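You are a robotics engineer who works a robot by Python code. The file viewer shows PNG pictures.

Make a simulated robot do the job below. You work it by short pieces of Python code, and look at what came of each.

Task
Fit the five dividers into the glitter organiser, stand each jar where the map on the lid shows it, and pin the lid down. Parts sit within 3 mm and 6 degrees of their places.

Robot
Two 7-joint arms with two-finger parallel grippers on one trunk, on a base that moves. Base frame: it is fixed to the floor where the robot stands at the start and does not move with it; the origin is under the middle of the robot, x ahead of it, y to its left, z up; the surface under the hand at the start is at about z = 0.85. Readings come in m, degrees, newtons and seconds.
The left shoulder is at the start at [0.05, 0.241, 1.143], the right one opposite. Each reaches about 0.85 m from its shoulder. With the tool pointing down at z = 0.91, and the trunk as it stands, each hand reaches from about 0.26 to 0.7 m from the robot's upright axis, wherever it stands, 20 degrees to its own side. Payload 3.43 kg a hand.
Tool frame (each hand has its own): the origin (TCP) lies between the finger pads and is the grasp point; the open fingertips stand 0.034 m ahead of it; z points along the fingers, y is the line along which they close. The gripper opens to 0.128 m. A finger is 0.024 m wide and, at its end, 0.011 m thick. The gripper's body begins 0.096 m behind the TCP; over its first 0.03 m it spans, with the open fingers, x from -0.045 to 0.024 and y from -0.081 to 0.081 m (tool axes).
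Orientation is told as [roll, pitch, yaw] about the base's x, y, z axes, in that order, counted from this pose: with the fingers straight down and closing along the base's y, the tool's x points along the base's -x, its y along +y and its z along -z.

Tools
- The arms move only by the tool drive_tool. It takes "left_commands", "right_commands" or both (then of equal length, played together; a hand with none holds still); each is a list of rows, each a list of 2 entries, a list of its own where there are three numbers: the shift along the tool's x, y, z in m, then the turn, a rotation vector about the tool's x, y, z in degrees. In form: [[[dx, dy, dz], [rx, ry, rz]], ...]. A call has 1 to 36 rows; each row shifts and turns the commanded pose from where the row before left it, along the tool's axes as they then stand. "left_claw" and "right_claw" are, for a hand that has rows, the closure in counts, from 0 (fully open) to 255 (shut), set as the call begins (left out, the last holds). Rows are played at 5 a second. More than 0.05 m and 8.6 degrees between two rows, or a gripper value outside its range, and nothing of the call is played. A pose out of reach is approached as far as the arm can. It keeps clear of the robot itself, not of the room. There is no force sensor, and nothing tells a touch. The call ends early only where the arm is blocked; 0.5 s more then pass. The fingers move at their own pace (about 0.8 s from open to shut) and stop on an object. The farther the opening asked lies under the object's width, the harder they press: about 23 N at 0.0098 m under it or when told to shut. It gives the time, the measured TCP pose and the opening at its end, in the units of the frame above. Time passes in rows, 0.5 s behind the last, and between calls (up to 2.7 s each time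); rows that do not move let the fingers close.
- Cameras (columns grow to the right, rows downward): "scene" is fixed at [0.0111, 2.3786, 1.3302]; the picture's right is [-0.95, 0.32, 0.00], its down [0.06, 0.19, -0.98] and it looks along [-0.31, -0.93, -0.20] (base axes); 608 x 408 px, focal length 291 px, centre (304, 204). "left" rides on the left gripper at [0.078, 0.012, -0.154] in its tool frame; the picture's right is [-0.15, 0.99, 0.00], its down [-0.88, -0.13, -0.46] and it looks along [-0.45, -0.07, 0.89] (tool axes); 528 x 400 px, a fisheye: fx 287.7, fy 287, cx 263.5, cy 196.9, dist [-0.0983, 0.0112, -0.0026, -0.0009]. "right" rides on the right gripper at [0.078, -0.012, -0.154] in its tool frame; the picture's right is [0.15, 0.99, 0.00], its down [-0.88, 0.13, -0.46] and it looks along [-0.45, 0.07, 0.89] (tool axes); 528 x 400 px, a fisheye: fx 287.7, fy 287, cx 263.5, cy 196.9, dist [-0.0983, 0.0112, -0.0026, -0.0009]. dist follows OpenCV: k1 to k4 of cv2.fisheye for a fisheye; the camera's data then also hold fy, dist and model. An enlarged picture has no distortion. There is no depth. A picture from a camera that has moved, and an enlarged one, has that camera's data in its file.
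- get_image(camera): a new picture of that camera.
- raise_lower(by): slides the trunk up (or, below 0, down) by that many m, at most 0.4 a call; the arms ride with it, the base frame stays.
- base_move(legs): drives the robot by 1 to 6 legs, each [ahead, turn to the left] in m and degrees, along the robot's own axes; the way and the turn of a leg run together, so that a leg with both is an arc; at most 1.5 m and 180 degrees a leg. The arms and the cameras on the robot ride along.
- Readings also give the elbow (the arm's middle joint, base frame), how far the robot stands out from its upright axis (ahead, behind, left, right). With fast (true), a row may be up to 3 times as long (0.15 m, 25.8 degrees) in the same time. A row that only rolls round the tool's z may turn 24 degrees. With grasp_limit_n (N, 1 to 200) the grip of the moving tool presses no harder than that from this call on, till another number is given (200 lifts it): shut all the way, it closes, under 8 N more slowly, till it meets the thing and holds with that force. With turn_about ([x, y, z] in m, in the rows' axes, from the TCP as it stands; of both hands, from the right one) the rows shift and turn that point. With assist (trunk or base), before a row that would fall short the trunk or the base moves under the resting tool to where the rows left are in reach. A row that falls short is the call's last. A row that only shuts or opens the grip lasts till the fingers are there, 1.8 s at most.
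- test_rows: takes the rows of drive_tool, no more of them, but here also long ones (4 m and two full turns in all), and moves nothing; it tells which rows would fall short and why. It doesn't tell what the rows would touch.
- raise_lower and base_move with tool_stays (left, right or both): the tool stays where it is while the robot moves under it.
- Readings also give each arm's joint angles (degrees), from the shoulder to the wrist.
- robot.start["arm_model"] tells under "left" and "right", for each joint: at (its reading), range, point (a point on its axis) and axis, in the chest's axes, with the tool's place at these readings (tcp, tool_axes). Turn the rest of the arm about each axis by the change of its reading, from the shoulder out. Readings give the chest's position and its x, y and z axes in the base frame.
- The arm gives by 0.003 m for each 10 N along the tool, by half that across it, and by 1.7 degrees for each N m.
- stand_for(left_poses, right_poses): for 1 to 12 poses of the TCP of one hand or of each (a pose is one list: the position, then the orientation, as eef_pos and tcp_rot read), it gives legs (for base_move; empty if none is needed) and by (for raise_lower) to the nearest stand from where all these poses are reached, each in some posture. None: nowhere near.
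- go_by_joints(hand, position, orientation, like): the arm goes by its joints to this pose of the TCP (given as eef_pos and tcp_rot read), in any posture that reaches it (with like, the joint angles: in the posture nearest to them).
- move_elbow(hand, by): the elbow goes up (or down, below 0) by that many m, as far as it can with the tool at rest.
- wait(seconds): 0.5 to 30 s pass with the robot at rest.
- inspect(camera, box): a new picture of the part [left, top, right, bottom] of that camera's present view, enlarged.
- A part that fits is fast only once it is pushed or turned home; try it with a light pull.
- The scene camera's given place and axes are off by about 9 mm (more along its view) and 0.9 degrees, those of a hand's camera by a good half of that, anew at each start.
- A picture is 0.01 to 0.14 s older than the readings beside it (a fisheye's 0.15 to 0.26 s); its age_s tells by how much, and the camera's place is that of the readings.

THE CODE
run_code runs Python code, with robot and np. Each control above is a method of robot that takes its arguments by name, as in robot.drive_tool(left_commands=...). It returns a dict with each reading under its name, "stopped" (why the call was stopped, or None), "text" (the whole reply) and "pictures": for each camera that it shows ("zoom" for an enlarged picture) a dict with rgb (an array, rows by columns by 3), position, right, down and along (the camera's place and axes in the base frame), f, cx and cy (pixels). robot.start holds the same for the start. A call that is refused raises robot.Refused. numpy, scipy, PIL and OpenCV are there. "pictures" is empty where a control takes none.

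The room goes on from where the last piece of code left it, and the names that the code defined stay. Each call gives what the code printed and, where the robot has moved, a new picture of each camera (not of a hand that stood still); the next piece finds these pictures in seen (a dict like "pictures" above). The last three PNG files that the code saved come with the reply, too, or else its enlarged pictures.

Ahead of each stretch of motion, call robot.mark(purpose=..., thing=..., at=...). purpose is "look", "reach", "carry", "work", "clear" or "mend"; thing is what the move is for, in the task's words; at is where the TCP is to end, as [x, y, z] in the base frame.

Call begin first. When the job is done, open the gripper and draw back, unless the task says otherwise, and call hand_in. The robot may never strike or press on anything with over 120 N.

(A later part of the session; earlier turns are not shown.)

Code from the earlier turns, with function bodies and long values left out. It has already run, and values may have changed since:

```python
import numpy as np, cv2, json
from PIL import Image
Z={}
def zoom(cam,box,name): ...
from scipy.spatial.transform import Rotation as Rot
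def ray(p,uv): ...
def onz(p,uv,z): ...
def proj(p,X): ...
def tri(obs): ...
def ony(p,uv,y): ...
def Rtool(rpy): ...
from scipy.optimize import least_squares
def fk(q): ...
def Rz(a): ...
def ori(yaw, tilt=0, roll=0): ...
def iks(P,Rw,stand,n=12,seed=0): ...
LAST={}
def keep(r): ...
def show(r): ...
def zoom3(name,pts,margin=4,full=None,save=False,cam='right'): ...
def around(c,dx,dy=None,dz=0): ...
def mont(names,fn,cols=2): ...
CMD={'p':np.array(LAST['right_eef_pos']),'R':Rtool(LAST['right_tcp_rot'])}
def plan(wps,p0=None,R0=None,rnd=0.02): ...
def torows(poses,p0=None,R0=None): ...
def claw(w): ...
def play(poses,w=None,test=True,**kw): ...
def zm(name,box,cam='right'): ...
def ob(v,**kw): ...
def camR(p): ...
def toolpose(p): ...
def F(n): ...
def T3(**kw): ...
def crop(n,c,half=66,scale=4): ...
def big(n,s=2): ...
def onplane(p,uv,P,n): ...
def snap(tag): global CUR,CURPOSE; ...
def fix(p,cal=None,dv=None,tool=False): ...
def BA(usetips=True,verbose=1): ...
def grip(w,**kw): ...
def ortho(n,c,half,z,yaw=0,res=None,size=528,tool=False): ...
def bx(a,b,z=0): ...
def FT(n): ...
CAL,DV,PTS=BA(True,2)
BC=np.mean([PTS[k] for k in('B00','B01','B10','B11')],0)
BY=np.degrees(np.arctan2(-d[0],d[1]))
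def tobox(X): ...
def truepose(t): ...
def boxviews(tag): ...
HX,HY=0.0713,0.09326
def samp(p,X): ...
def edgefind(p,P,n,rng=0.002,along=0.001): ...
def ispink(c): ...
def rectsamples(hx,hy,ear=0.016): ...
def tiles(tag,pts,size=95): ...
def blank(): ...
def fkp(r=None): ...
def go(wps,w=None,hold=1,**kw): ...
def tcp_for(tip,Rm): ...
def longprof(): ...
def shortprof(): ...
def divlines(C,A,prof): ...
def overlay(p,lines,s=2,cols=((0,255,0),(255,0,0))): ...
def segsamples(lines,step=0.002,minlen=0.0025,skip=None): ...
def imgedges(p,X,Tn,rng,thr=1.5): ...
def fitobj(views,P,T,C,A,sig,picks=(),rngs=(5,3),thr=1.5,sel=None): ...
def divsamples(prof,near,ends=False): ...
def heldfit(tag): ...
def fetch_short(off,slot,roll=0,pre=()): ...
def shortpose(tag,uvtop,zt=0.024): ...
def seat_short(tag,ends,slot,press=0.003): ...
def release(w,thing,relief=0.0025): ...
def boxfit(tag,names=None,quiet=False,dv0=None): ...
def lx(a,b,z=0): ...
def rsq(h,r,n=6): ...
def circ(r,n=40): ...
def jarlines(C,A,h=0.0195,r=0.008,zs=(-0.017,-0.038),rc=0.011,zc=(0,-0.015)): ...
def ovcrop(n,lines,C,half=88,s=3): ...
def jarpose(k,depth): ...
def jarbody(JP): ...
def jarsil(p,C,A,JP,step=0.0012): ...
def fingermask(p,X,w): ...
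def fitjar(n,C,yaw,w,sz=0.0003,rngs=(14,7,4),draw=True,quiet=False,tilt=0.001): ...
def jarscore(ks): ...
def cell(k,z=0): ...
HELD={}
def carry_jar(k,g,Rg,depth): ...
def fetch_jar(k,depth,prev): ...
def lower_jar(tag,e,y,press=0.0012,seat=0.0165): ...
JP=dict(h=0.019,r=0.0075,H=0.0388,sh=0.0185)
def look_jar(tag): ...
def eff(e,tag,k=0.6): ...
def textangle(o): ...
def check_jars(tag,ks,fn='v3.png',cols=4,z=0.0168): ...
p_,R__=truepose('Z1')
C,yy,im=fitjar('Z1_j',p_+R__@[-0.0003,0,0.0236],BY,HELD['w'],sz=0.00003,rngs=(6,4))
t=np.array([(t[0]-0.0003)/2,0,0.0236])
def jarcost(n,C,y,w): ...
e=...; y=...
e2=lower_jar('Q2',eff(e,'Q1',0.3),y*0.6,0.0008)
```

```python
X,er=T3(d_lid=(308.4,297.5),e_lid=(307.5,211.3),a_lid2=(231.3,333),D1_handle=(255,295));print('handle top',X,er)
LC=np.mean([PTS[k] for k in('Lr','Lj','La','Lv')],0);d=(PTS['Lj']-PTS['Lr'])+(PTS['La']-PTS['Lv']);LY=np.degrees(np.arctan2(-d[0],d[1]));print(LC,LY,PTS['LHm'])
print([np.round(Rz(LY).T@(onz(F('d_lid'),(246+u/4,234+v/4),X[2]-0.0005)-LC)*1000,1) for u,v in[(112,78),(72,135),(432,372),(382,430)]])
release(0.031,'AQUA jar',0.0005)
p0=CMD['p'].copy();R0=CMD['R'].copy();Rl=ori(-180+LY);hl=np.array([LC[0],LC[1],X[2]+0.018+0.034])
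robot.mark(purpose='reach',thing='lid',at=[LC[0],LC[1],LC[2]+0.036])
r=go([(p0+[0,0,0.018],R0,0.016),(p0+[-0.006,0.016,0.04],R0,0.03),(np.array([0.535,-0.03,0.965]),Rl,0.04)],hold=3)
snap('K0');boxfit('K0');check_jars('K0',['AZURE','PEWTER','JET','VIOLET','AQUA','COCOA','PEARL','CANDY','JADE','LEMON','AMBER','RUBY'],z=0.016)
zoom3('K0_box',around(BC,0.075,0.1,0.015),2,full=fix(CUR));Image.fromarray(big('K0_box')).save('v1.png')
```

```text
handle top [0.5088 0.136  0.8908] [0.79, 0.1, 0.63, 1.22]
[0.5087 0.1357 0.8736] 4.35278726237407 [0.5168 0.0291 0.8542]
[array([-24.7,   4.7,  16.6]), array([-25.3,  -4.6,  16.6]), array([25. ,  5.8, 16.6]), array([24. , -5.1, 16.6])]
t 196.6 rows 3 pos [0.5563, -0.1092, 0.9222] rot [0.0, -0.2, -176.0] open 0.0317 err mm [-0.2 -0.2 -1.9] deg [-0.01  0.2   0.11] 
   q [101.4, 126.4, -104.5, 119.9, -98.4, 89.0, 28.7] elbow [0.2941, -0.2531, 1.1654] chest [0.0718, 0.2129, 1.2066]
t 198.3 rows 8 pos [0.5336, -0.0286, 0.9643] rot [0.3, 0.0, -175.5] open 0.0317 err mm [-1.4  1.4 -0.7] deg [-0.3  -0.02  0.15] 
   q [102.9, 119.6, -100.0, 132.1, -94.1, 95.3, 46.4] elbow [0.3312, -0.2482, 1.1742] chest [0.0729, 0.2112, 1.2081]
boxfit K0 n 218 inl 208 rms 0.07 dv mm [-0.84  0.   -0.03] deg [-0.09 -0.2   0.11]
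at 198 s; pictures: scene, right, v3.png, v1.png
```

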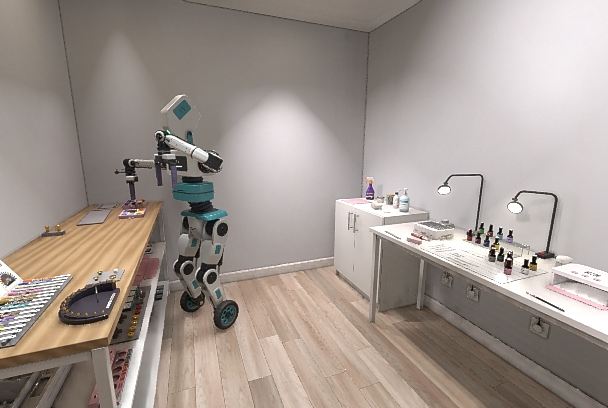

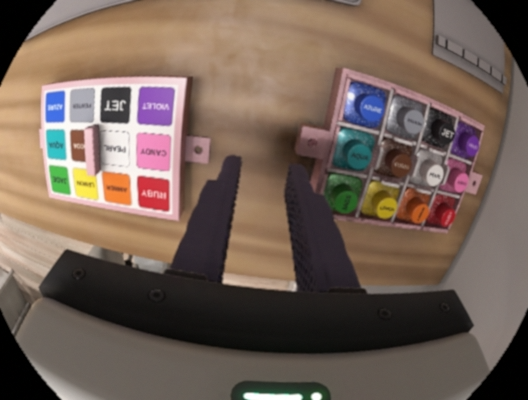

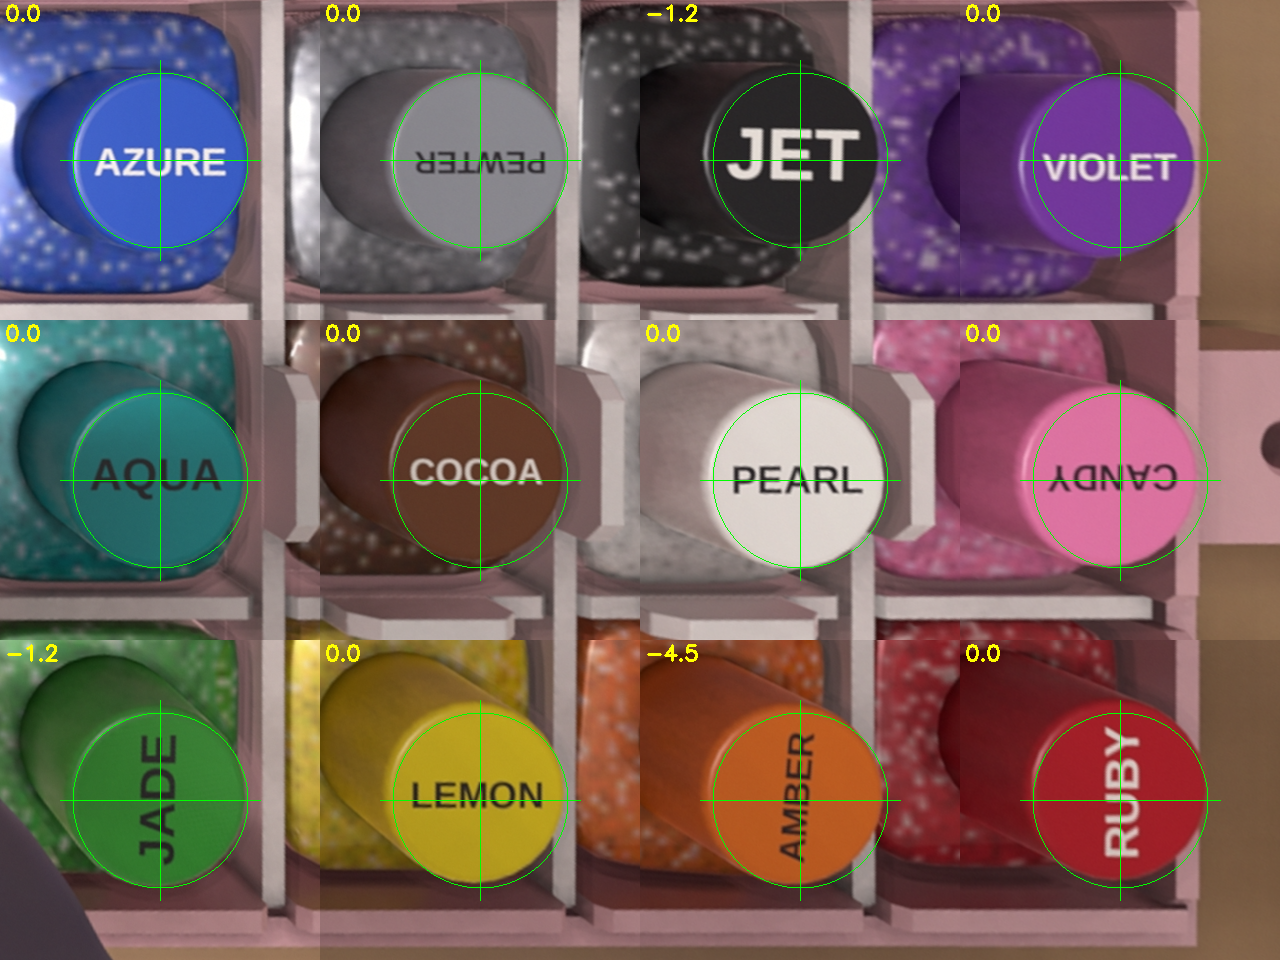

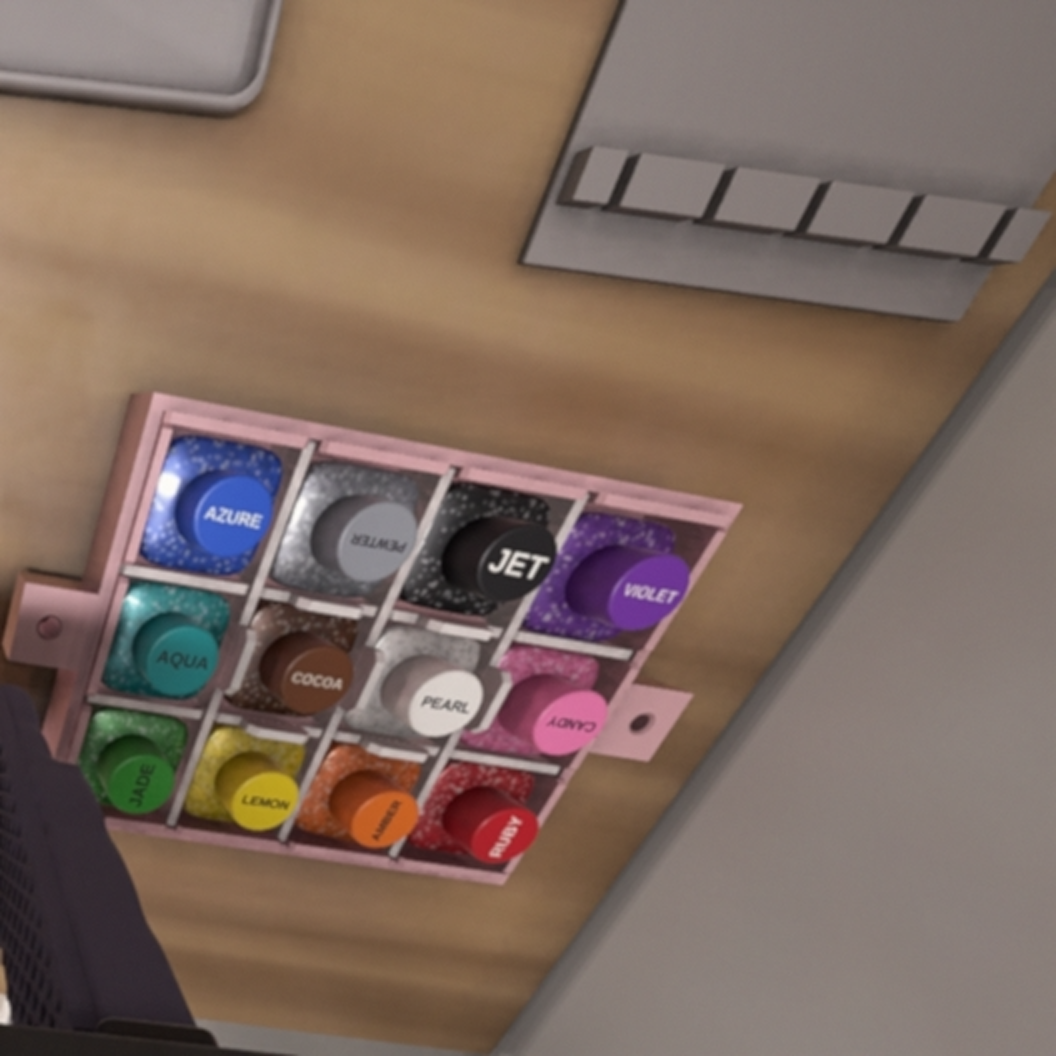

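```python
zoom3('K0_boxB',around(bx(0,-0.045),0.07,0.05,0.012),2,full=fix(CUR));zoom3('K0_boxA',around(bx(0,0.04),0.07,0.05,0.012),2,full=fix(CUR))
def toplines(C,A,prof): 
    return [l[prof[:,1]>=-0.0015] for l in divlines(C,A,prof)]
sp=np.array([(-65.7,0),(-11,0),(-11,6),(-8,9),(8,9),(11,6),(11,0),(65.7,0)])/1000
lp=np.array([(-87,0),(-33,0),(-33,6),(-30,9),(-14,9),(-11,6),(-11,0),(11,0),(11,6),(14,9),(30,9),(33,6),(33,0),(87,0)])/1000
Ls=[l for s in (0.044,0,-0.044) for l in divlines(bx(0,s),Rz(BY),sp)]+[l for s in(.022,-.022) for l in divlines(bx(s,0),Rz(BY+90),lp)]
Image.fromarray(overlay(F('K0_boxB'),Ls,2,((0,255,0),))).save('v1.png')
LHX,LHY=HX,HY
def lidsamples():
    R_=np.array([[LHX,LHY,0],[-LHX,LHY,0],[-LHX,-LHY,0],[LHX,-LHY,0],[LHX,LHY,0]]);return segsamples([R_],0.003,0.001,lambda x,t:abs(x[0])>LHX-0.003 and abs(x[1])>LHY-0.003),R_
(PLid,TLid),RLid=lidsamples()
names=tiles('K0l',LC+PLid@Rz(LY).T)
LCf,LAf=fitobj([F(n) for n in names],PLid,TLid,LC,Rz(LY),[.002,.002,.002,.002,.002,.005],rngs=(8,4),thr=2)
print(LCf,np.degrees(np.arctan2(LAf[1,0],LAf[0,0])))
zm('K0_lid',[30,60,220,235]);Image.fromarray(overlay(F('K0_lid'),[LCf+RLid@LAf.T])).save('v2.png')
```

```text
fit n 247 inl 243 rms px 0.18 d mm [0.28 0.41 0.81] +- [0.02 0.03 0.07] deg [ 0.13 -0.03 -0.01]
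[0.5089 0.1361 0.8745] 4.345302088541241
at 198 s; pictures: v1.png, v2.png
```

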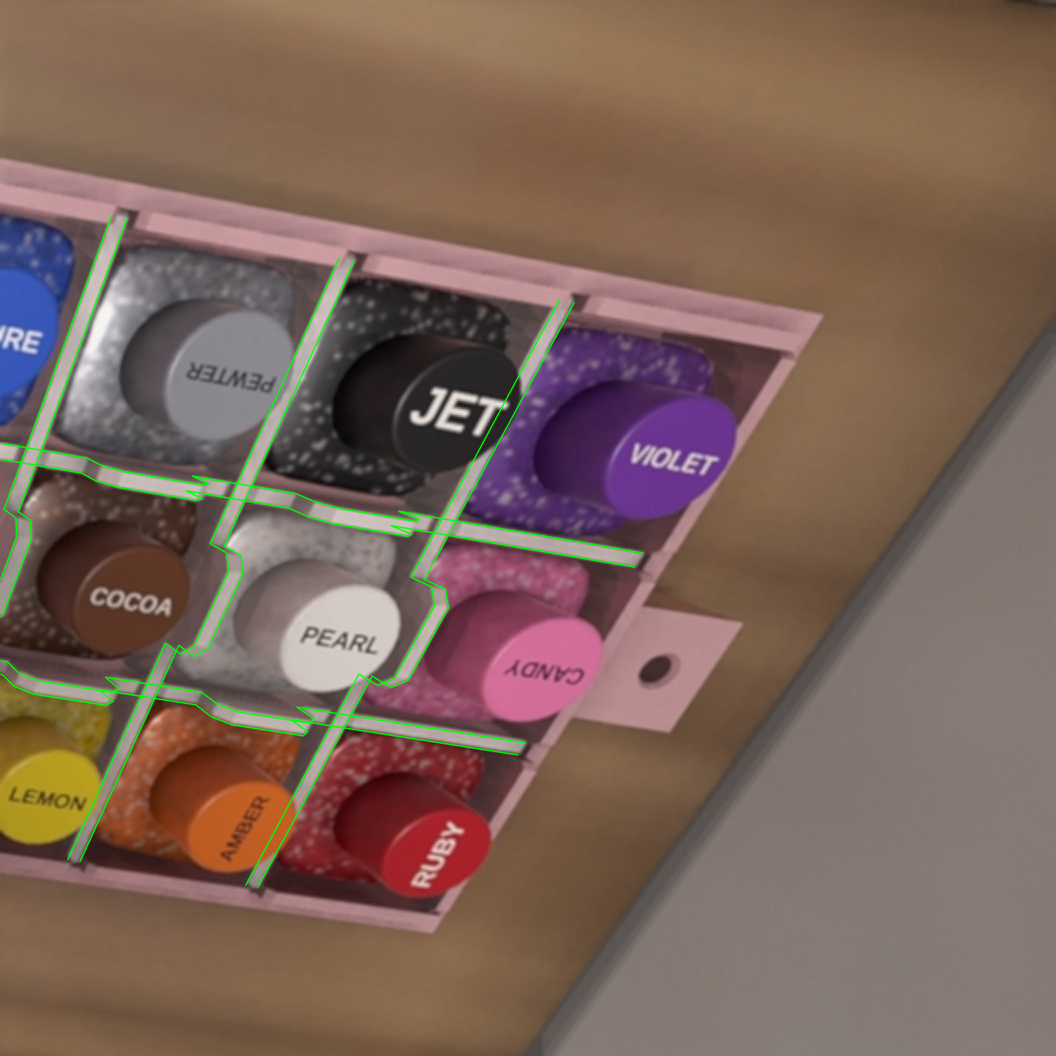

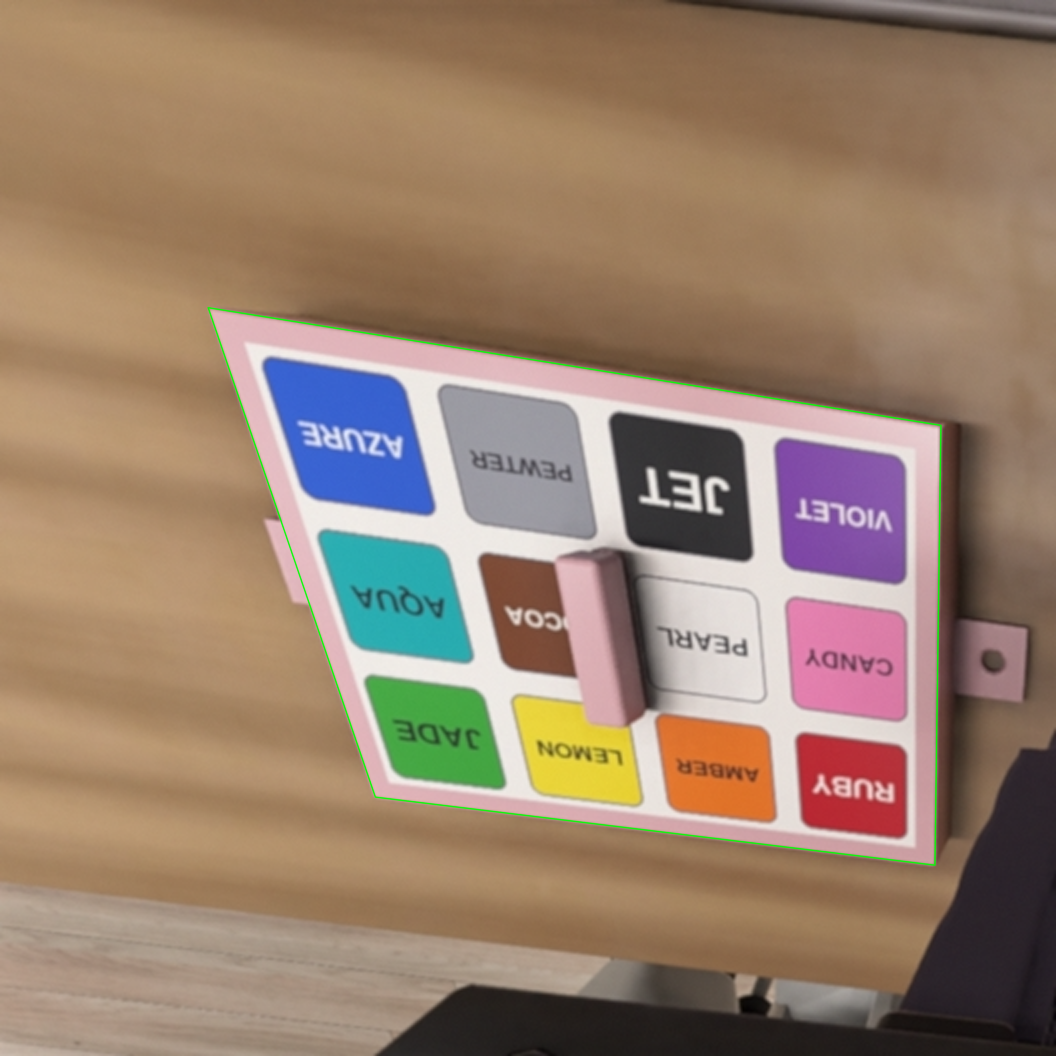

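```python
LY=4.345;Rl=ori(-180+LY);gl=np.array([LCf[0],LCf[1],0.8742+0.003+0.034])-[-0.0005,0.0004,-0.0003]
robot.mark(purpose='reach',thing='lid',at=list(gl))
r=go([(gl+[0.003,-0.025,0.042],Rl,0.045),(gl+[0,-0.002,0.024],Rl,0.022),(gl,Rl,0.011)],hold=0)
r=grip(0)
snap('K1');DV['K1']=np.zeros(6)
names=tiles('K1l',LCf+PLid@LAf.T)
def lidmask(p,c,a): return fingermask(p,c+PLid@a.T,LAST['right_opening'])
C,A=fitobj([F(n) for n in names],PLid,TLid,LCf,LAf,[.002,.002,.002,.004,.004,.005],rngs=(14,6,3),thr=2,sel=lidmask)
LT=CMD['R'].T@(C-CMD['p']);LR=CMD['R'].T@A;print('lid in tool',LT*1000,np.degrees(Rot.from_matrix(LR@np.diag([1,-1,-1.])).as_rotvec()))
```

```text
t 200.4 rows 8 pos [0.5067, 0.1377, 0.9094] rot [0.4, -0.1, -175.5] open 0.0317 err mm [-2.7  2.  -2.1] deg [-0.41  0.07  0.16] 
   q [92.6, 84.2, -107.4, 135.5, -100.6, 79.7, 85.8] elbow [0.4922, -0.1556, 1.2018] chest [0.0728, 0.2111, 1.2081]
t 201.1 rows 1 pos [0.5068, 0.1378, 0.9093] rot [0.3, 0.0, -175.5] open 0.0113 err mm [-2.6  2.1 -2.2] deg [-0.3  -0.02  0.15] 
   q [92.6, 84.3, -107.4, 135.5, -100.6, 79.7, 85.8] elbow [0.4922, -0.1556, 1.2018] chest [0.0729, 0.2112, 1.2081]
fit n 228 inl 223 rms px 0.28 d mm [ 0.33 -0.29  0.26] +- [0.01 0.03 0.02] deg [-0.02  0.17 -0.08]
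lid in tool [-0.1419 -0.149  36.7832] [ 0.1143 -0.1417  0.0758]
at 201 s; pictures: scene, right, 798_zoom.png, 799_zoom.png, 800_zoom.png
```

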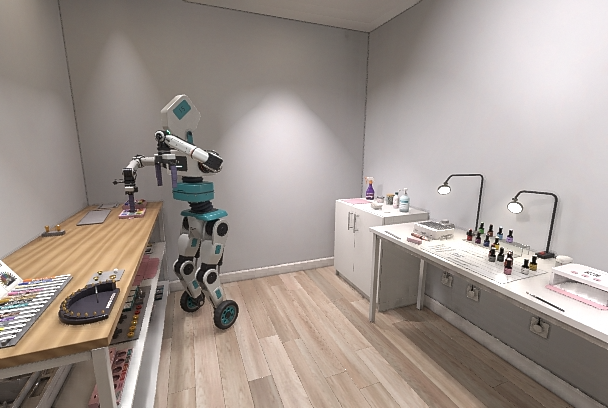

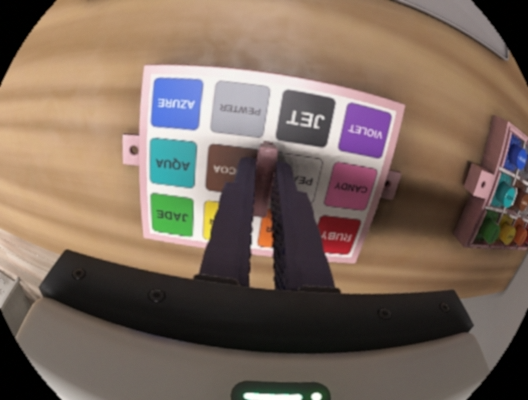

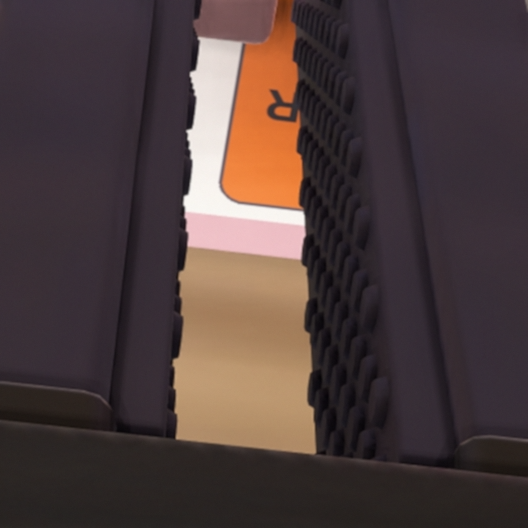

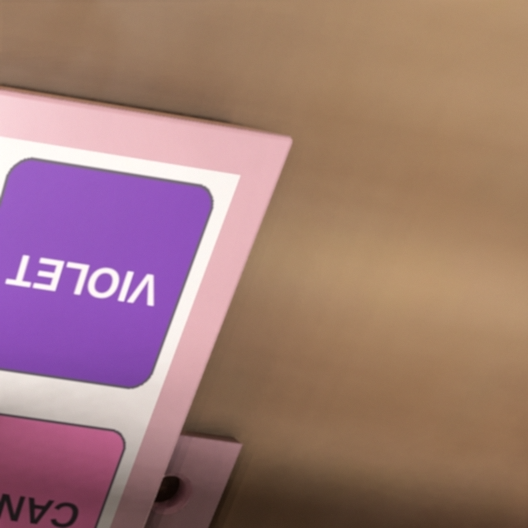

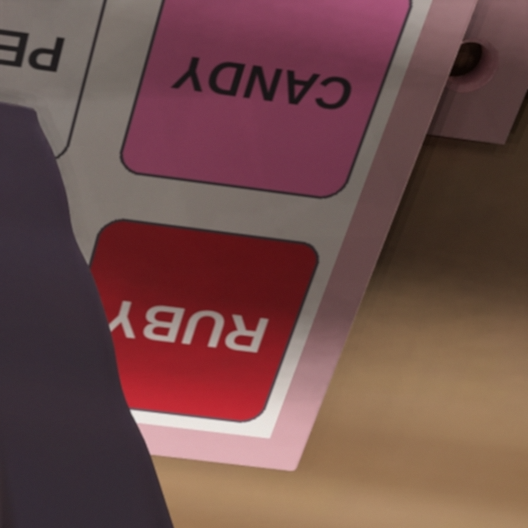

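```python
Rq=ori(-180+BY+0.05);hv=bx(0,0,0.023+0.010)-Rq@LT-np.array([-0.0004,0.0004,-0.0005])
robot.mark(purpose='carry',thing='lid',at=list(hv-[0,0,0.01]))
zc=gl[2]+0.058
r=go([(gl+[0,0,0.025],Rl,0.016),(np.r_[gl[:2]+[0.003,-0.02],zc],Rl,0.028),(np.r_[hv[:2]+[-0.003,0.025],zc],Rq,0.042),(np.r_[hv[:2]+[0,0.001],zc-0.005],Rq,0.02),(hv,Rq,0.008)],hold=3)
snap('K2');DV['K2']=np.array([-0.0004,0.0004,-0.0005,0,0,0])
zm('K2_eL',[110,120,165,180]);zm('K2_eR',[370,155,420,210]);zm('K2_cL',[125,45,185,105]);zm('K2_cR',[365,75,425,135]);mont(['K2_cL','K2_cR','K2_eL','K2_eR'],'v1.png')
```

```text
t 204.6 rows 17 pos [0.5602, -0.1754, 0.9487] rot [0.1, -0.2, -176.4] open 0.0112 err mm [ 0.   0.1 -1.3] deg [-0.11  0.19  0.1 ] 
   q [103.3, 130.6, -98.4, 111.2, -97.4, 94.9, 15.4] elbow [0.2729, -0.2542, 1.1604] chest [0.073, 0.2111, 1.2086]
at 205 s; pictures: scene, right, v1.png
```

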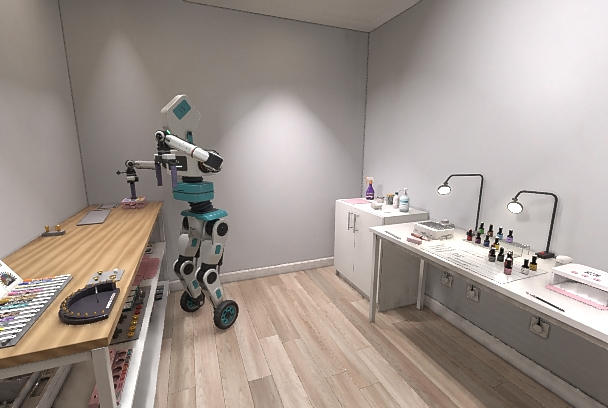

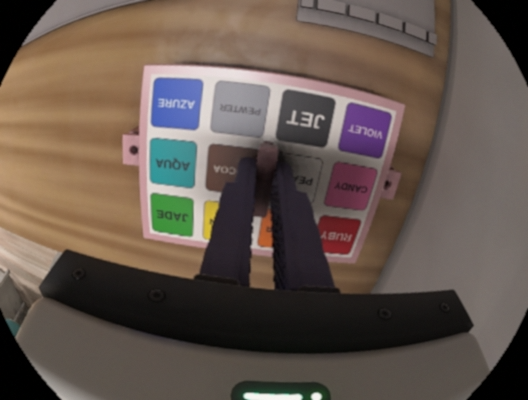

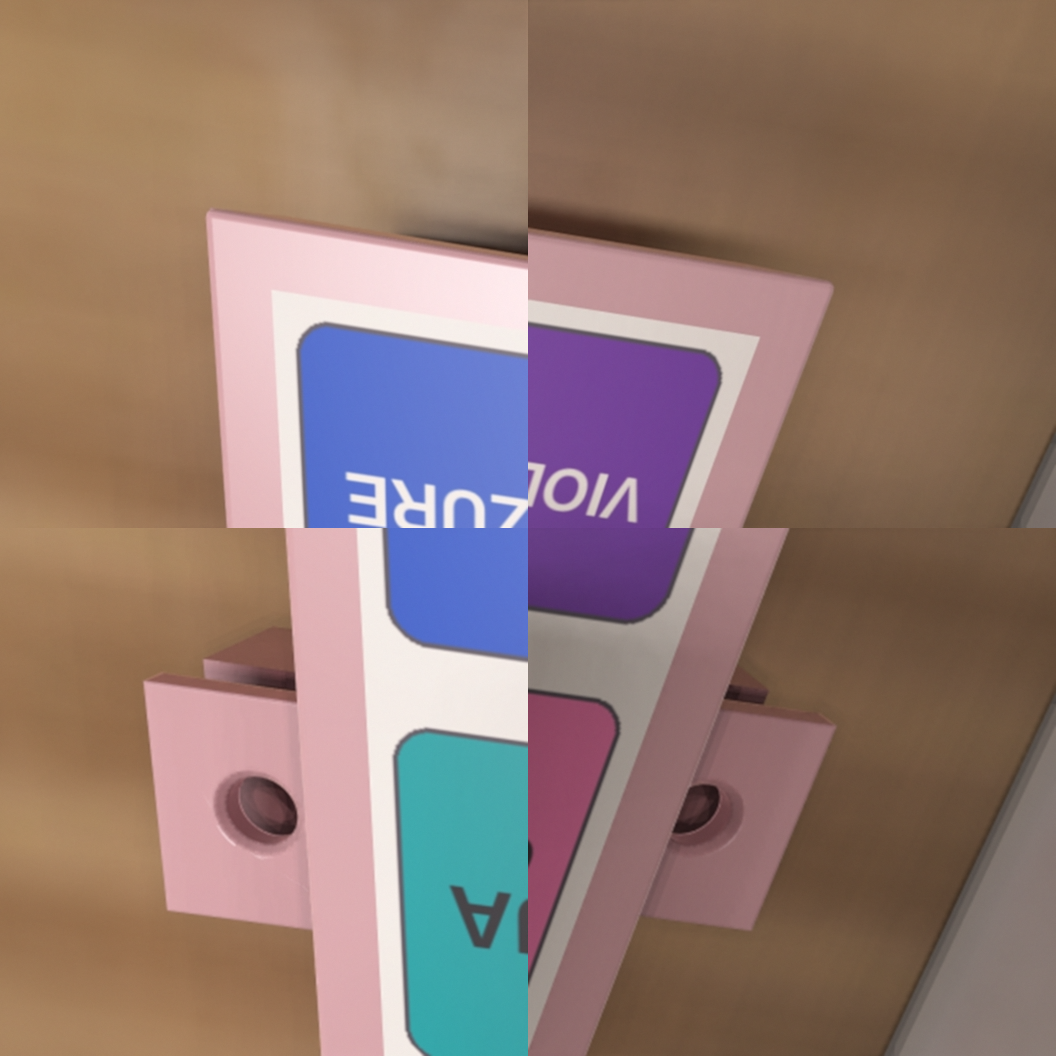

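```python
def lid_vs_box(tag,uL,uR):
    def f(d):
        dv=np.r_[d[:3],0,0,d[3]]
        return np.r_[proj(fix(Z[tag+'_eL'],dv=dv),bx(0.01295,0.1173))[0]-uL,proj(fix(Z[tag+'_eR'],dv=dv),bx(0.01295,-0.1173))[0]-uR]
    s=least_squares(f,np.zeros(4),x_scale=1e-3);DV[tag]=np.r_[s.x[:3],0,0,s.x[3]];print('dv',s.x[:3]*1000,np.degrees(s.x[3]))
lid_vs_box('K2',(204,132),(240,164))
p_,R__=truepose('K2');names=tiles('K2l',p_+R__@LT+PLid@(R__@LR).T)
C,A=fitobj([F(n) for n in names],PLid,TLid,p_+R__@LT,R__@LR,[.002,.002,.002,.004,.004,.005],rngs=(8,4),thr=2,sel=lidmask)
print('lid top in box',tobox(C)*1000,'rot',np.degrees(Rot.from_matrix(Rz(BY).T@A).as_rotvec()))
# lid ears: height from their known span
def span(z): return np.linalg.norm(onz(F('K2_eL'),(143,154),z)-onz(F('K2_eR'),(309,198),z))
zs=np.linspace(0.885,0.905,201);ze=zs[np.argmin([abs(span(z)-0.2346) for z in zs])];print('ear top',(ze-BC[2])*1000,[np.round(tobox(onz(F(n),uv,ze))*1000,2) for n,uv in[('K2_eL',(143,154)),('K2_eL',(167,382)),('K2_eR',(309,198)),('K2_eR',(224,403)),('K2_eL',(257,286))]])
def span(z): return np.linalg.norm(onz(F('K2_eL'),(161,145),z)-onz(F('K2_eR'),(293,186),z))
zb=zs[np.argmin([abs(span(z)-0.2346) for z in zs])];print('ear bottom',(zb-BC[2])*1000)
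blank()
```

```text
dv [ 0.8262 -0.268  -0.5459] 0.10379264867481976
fit n 221 inl 213 rms px 0.23 d mm [ 0.66 -0.42  0.2 ] +- [0.01 0.04 0.02] deg [ 0.51  0.   -0.01]
lid top in box [ 1.8486 -1.1634 33.1515] rot [0.6257 0.1425 0.0663]
ear top 14.644679120429327 [array([ 13.91, 116.79,  14.64]), array([-11.87, 116.76,  14.64]), array([  14.54, -117.82,   14.64]), array([ -11.42, -117.96,   14.64]), array([  0.96, 105.92,  14.64])]
ear bottom 10.844679120429412
at 205 s; pictures: x.png
```

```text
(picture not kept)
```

```python
cur=bx(0.0014,-0.0008,0.0108)           # centre of the lid's lower rim
rot=Rot.from_rotvec(Rz(BY)@np.radians([-0.4,-0.1,-0.1])).as_matrix()
Rq2=rot@CMD['R'];t2=bx(0.0003,-0.0002,0.0108)+rot@(p_-cur)-DV['K2'][:3]
print((t2-CMD['p'])*1000)
robot.mark(purpose='work',thing='lid',at=list(t2-[0,0,0.0145]))
r=go([(t2-[0,0,0.002],Rq2,0.003),(t2-[0,0,0.0145],Rq2,0.0035)],hold=2)
snap('K3');zm('K3_eL',[110,120,165,180]);zm('K3_eR',[370,155,420,210]);zm('K3_cL',[125,45,185,105]);zm('K3_cR',[365,75,425,135]);mont(['K3_cL','K3_cR','K3_eL','K3_eR'],'v1.png')
zoom('scene',[110,185,160,225],'s_lid')
```

```text
[-1.2614  0.9374 -0.001 ]
t 206.3 rows 8 pos [0.5593, -0.1735, 0.938] rot [0.2, 0.1, -176.4] open 0.0112 err mm [0.4 1.  2.5] deg [0.2  0.01 0.2 ] 
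   q [103.1, 131.2, -100.4, 111.7, -98.4, 92.6, 15.7] elbow [0.2705, -0.2531, 1.1621] chest [0.0724, 0.2115, 1.2086]
s_lid (408, 608, 3) {'position': array([0.0111, 2.3786, 1.3302]), 'right': array([-0.9489,  0.3156,  0.    ]), 'down': array([ 0.0634,  0.1906, -0.9796]), 'along': array([-0.3091, -0.9296, -0.2009]), 'f': 2965.3, 'cx': 2027.8, 'cy': 193.8, 'age_s': 0.054}
at 206 s; pictures: scene, right, v1.png, s_lid.png
```

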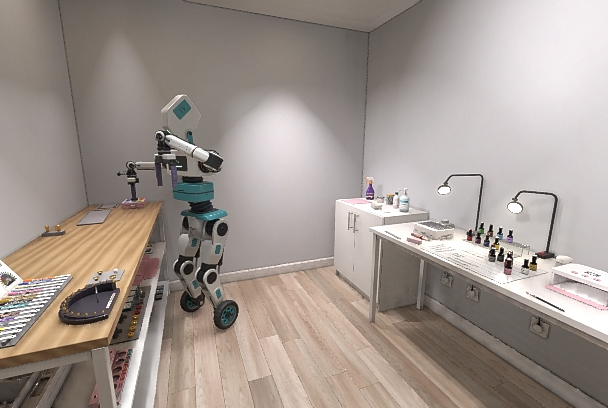

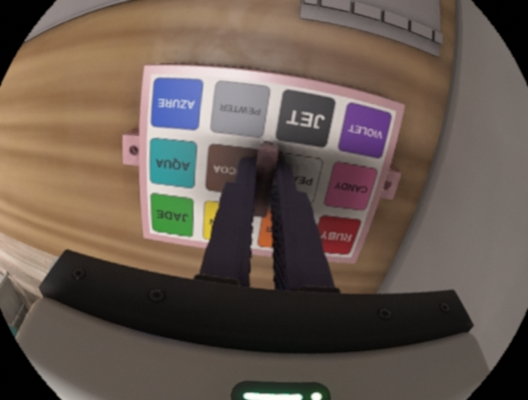

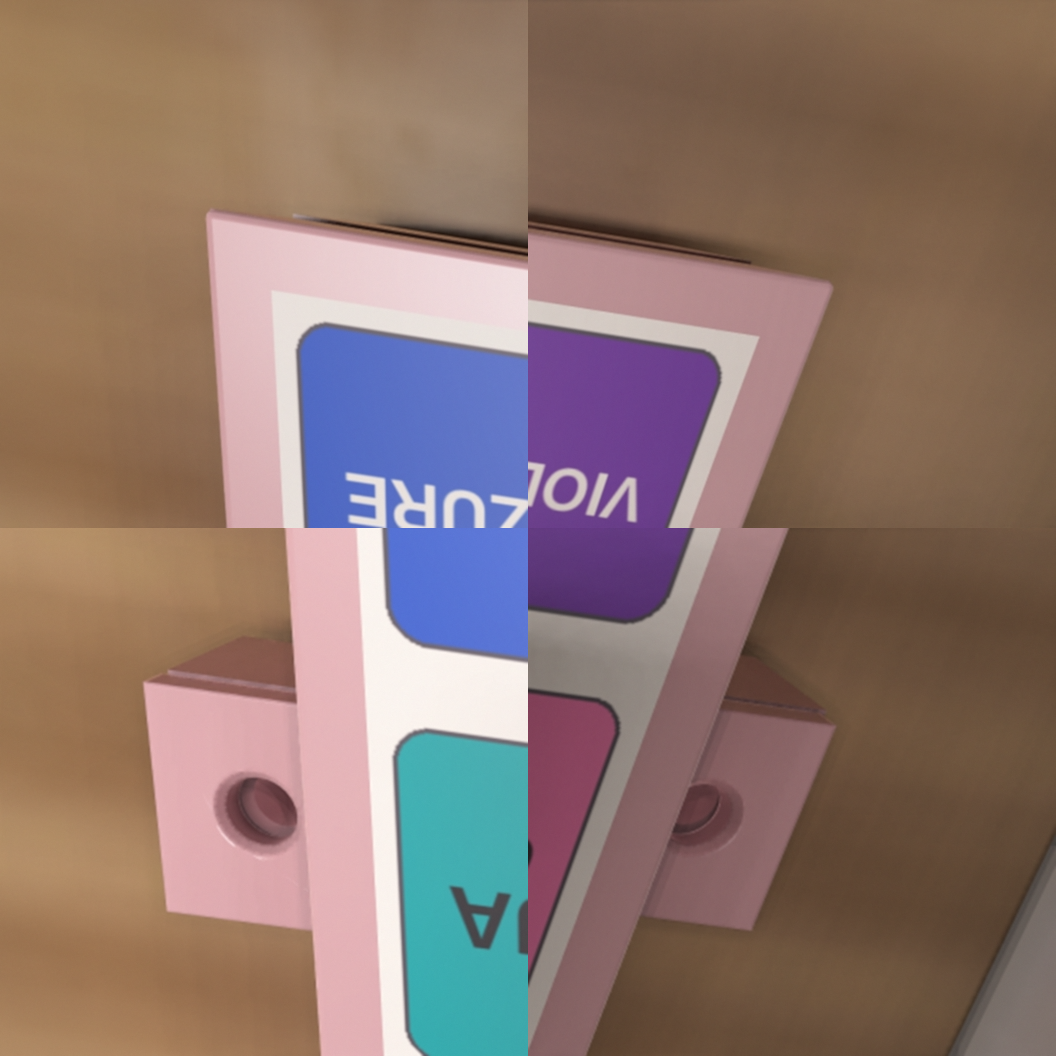

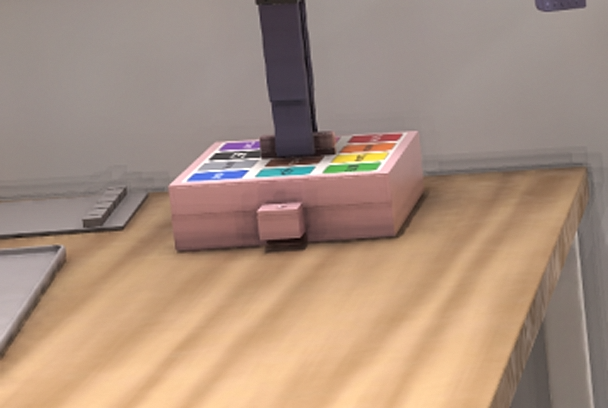

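```python
t4=CMD['p']+Rz(BY)@np.array([0.0003,-0.0003,-0.003])
r=go([(t4,CMD['R'].copy(),0.003)],hold=1)
snap('K4');zm('K4_eL',[110,120,165,180]);zm('K4_eR',[370,155,420,210]);mont(['K4_eL','K4_eR'],'v2.png')
release(0.031,'lid',0.0065)
for k in('P1','P2'): print(k,PTS[k])
Image.fromarray(big('c_pins')).save('v1.png')
print(robot.stand_for(right_poses=[[0.78,0.522,0.925,0,0,0],[0.565,-0.281,0.93,0,0,-86]])['text'])
print(robot.stand_for(right_poses=[[0.83,0.526,0.925,0,0,0]])['text'])
print(robot.stand_for(left_poses=[[0.83,0.526,0.925,0,0,0]])['text'])
```

```text
t 207.2 rows 4 pos [0.5593, -0.1734, 0.938] rot [0.3, 0.2, -176.4] open 0.0112 err mm [0.1 1.4 5.5] deg [ 0.11 -0.09  0.2 ] 
   q [103.0, 131.1, -100.5, 111.6, -98.4, 92.5, 15.7] elbow [0.2705, -0.2531, 1.1621] chest [0.0722, 0.2128, 1.2077]
t 207.9 rows 3 pos [0.5598, -0.1727, 0.9382] rot [0.3, 0.2, -176.4] open 0.0316 err mm [ 0.6  2.1 -0.8] deg [ 0.11 -0.09  0.2 ] 
   q [104.0, 131.4, -100.6, 111.9, -98.9, 93.4, 15.7] elbow [0.2689, -0.2524, 1.1586] chest [0.0725, 0.2118, 1.209]
P1 [0.7818 0.5221 0.9043]
P2 [0.8301 0.5264 0.9038]
legs: None
by: None
legs: [[0.0, 63.4], [0.1677, 0.0], [0.0, -3.4]]
by: 0.0
legs: [[0.0, 63.4], [0.1677, 0.0], [0.0, -153.4]]
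by: 0.0
at 208 s; pictures: scene, right, v2.png, v1.png
```

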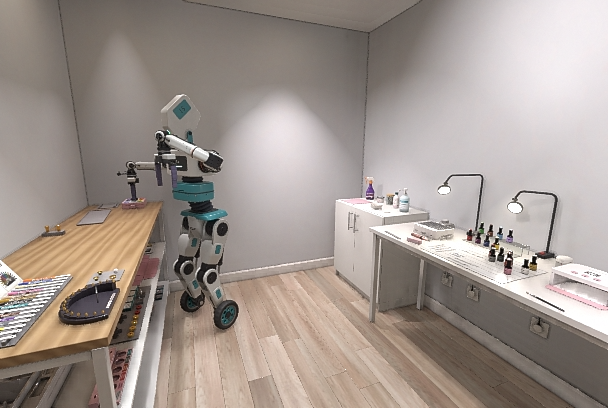

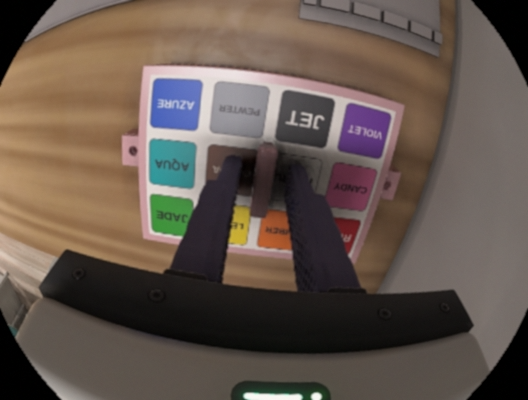

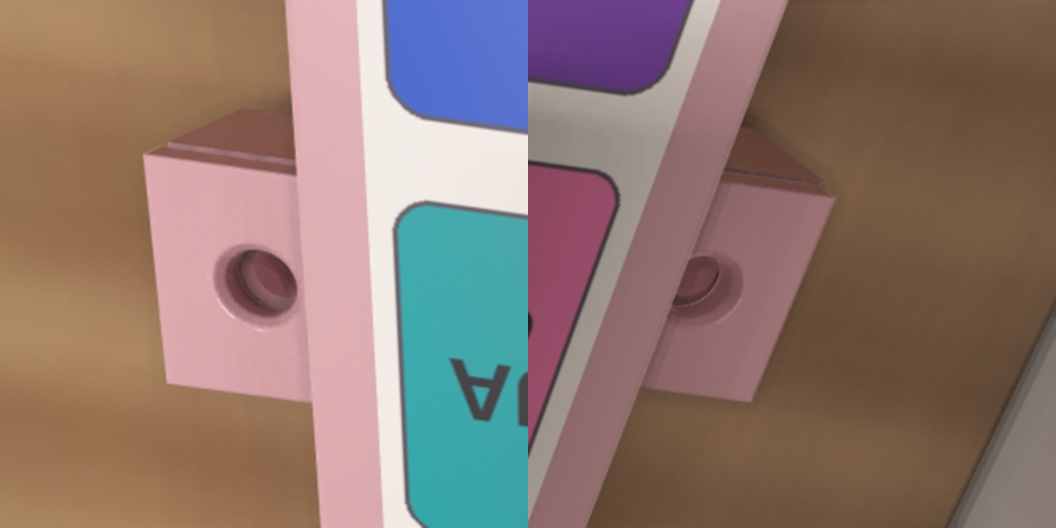

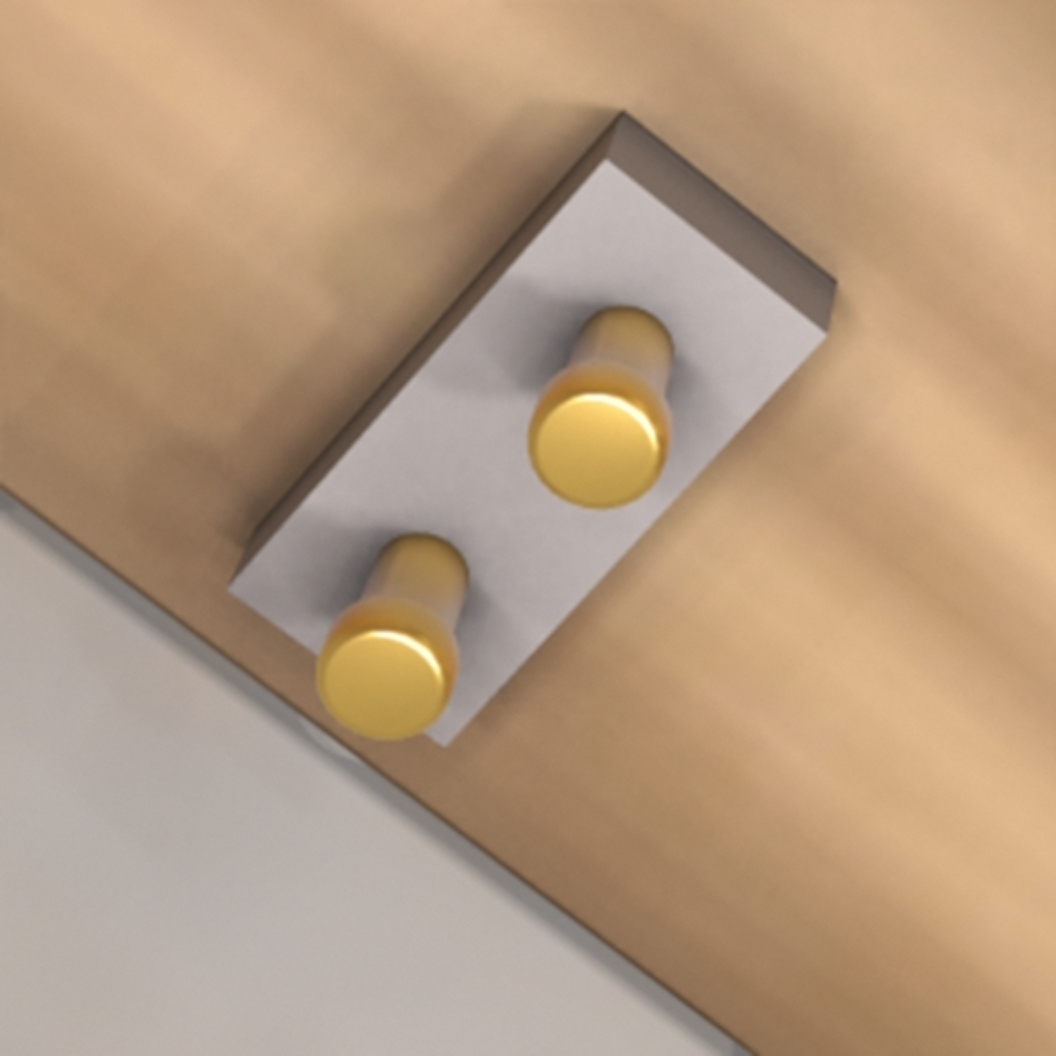

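```python
Z['s_pins']['pose']=None
X,er=T3(c_pins=(303,79),d_pins=(205,406),a_pins=(189,182));print('block corner',X,er)
X2,er=T3(c_pins=(413,166),d_pins=(253,364),a_pins=(246,184));print('block corner',X2,er)
X3,er=T3(c_pins=(115,294),d_pins=(238,489),a_pins=(120,283));print('block corner',X3,er)
zb=np.mean([X[2],X2[2],X3[2]])
for k,(a,b,c,d) in dict(P1=((264,222),(333,222),(289,173),(337,173)),P2=((158,340),(227,340),(187,286),(234,286))).items():
    print(k,'head dia',np.linalg.norm(onz(F('c_pins'),a,0.903)-onz(F('c_pins'),b,0.903)),'shank dia',np.linalg.norm(onz(F('c_pins'),c,zb)-onz(F('c_pins'),d,zb)),'foot',onz(F('c_pins'),(np.array(c)+d)/2+[0,1],zb))
print('table back edge',[onz(F('c_pins'),uv,0.851) for uv in [(0,243),(378,527)]])
Image.fromarray(np.hstack([crop('s_pins',(290,205),88,3),crop('d_pins',(250,425),88,3)])).save('v1.png')
S_=Z['s_pins'];P1=PTS['P1']
for uv in [(325,171),(325,183),(330,212),(311,177),(340,177),(318,200),(341,200)]: print(uv,ony(S_,uv,P1[1]))
```

```text
block corner [0.7631 0.5003 0.8708] [0.49, 0.47, 0.9]
block corner [0.76   0.5398 0.8698] [0.58, 0.66, 0.58]
block corner [0.8524 0.5083 0.87  ] [0.19, 1.25, 1.24]
P1 head dia 0.01865361662974227 shank dia 0.01368829597886274 foot [0.7818 0.5221 0.8702]
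P2 head dia 0.019231259402848498 shank dia 0.013795054328194346 foot [0.8301 0.5262 0.8702]
table back edge [array([0.8747, 0.477 , 0.851 ]), array([0.8656, 0.6263, 0.851 ])]
(325, 171) [0.7931 0.5221 0.903 ]
(325, 183) [0.7944 0.5221 0.8932]
(330, 212) [0.7945 0.5221 0.8693]
(311, 177) [0.8028 0.5221 0.8989]
(340, 177) [0.784  0.5221 0.8972]
(318, 200) [0.8009 0.5221 0.8798]
(341, 200) [0.786  0.5221 0.8784]
at 208 s; pictures: v1.png
```

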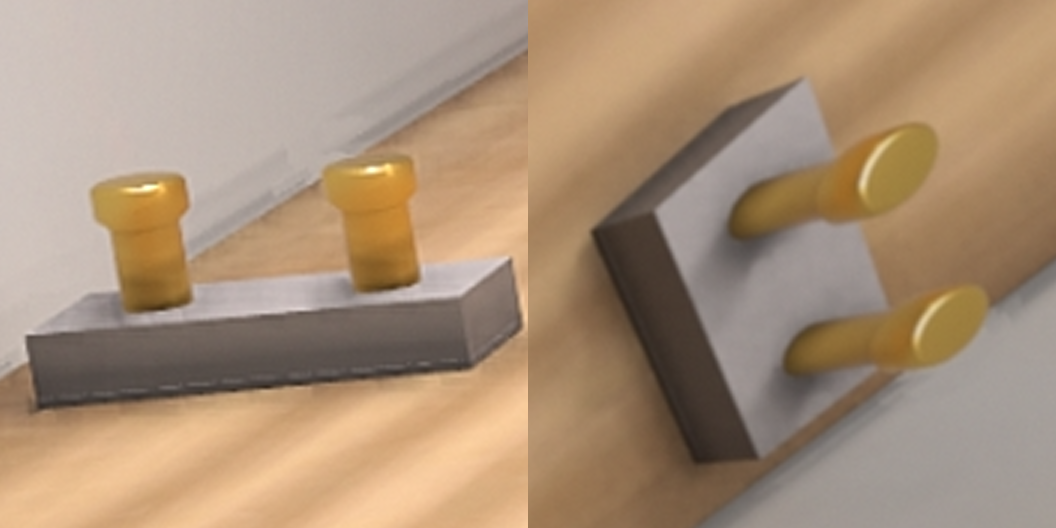

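```python
ZG=0.025
def pinpose(head,yaw,tau):
    Rm=ori(yaw,-tau);return np.array(head)-Rm[:,2]*ZG,Rm
def test(wps):
    ps=[(w[0],w[1]) for w in wps];return robot.test_rows(right_commands=torows(ps))['text']
H1=np.array([0.7818,0.5221,0.8985]);H2=np.array([0.8301,0.5263,0.8985])
up=(CMD['p']+[0,0,0.04],CMD['R'])
for tau in (26,30): a=pinpose(H1,-138,tau);print('P1',tau,test([up,(a[0]+[0,0,0.035],a[1]),a]))
for tau in (34,37,40): a=pinpose(H2,-140,tau);print('P2',tau,test([up,(a[0]+[0,0,0.035],a[1]),a]))
for nm,yy,yaw,tau in [('far',-0.1065,-270+BY,30),('near',0.1065,-90+BY,37),('near+y',0.1065,-270+BY,37)]:
    a=pinpose(bx(0,yy,0.0325),yaw,tau);m=(a[0]+[0,0,0.05],ori((yaw-176)/2,-tau));print(nm,test([up,m,(a[0]+[0,0,0.035],a[1]),a]))
    for q,e_ in [s for s in iks(a[0],a[1],(0.072,0.2117,38.3,1.208),6) if s[0][2]<0][:2]: print('    ',np.round(q),e_)
```

```text
P1 26 every row is in reach
P1 30 every row is in reach
P2 34 every row is in reach
P2 37 every row is in reach
P2 40 every row is in reach
far every row is in reach
     [  78.  126.  -99.  114. -119.   83.  119.] [ 0.2949 -0.2537  1.2408]
     [  91.  128. -104.  114. -124.   91.  114.] [ 0.2833 -0.2563  1.1992]
near every row is in reach
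     [ 106.  133. -109.  101.  -65.   83.  -88.] [ 0.2643 -0.2513  1.1475]
     [  72.  127. -102.  101.  -42.   65. -102.] [ 0.2954 -0.2516  1.2558]
near+y right hand would fall short: row 2, 3 (row 2: joint 4 at its end (1 is at the shoulder); short by 0.038 m and 17.0 degrees; another posture of the arm reaches the last pose; with assist the robot looks for a place from which the rows are in reach)
     [ 101.   93. -120.  129. -114.  111.  162.] [ 0.4555 -0.1885  1.1985]
     [  86.   93. -105.  129. -113.  110.  162.] [ 0.4567 -0.1877  1.2025]
at 208 s; pictures: scene
```

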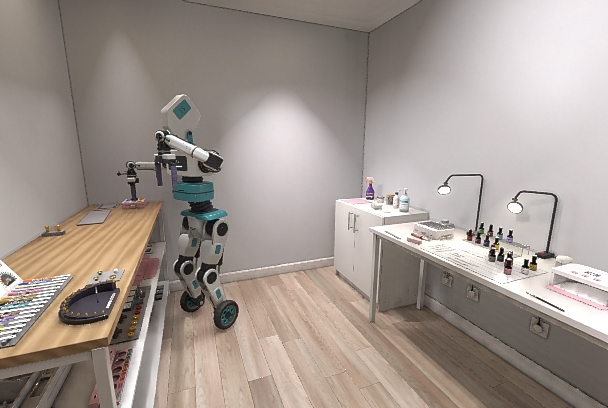

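```python
gp,Rp=pinpose(H1,-138,29);p0=CMD['p'].copy();R0=CMD['R'].copy()
robot.mark(purpose='reach',thing='pin',at=list(gp))
r=go([(p0+[0,0,0.022],R0,0.016),(p0+[0.01,0.025,0.045],R0,0.03),(gp+[-0.015,-0.035,0.05],Rp,0.048),(gp+[0,0,0.03],Rp,0.02)],hold=3)
snap('N0');DV['N0']=np.zeros(6);zoom3('N0_p',around((0.806,0.524,0.885),0.05,0.025,0.02),2,full=fix(CUR));zoom3('N0_p1',around(H1,0.016,0.016,0.008),2,full=fix(CUR));mont(['N0_p','N0_p1'],'v1.png')
```

```text
t 212.6 rows 23 pos [0.771, 0.5122, 0.9495] rot [-0.1, 28.8, -137.9] open 0.0316 err mm [-1.8 -1.8 -0.9] deg [-0.07  0.21  0.15] 
   q [87.8, 19.0, -97.2, 46.6, -99.3, 56.7, 28.4] elbow [0.546, 0.1747, 1.1926] chest [0.0728, 0.2118, 1.2068]
at 213 s; pictures: scene, right, v1.png
```

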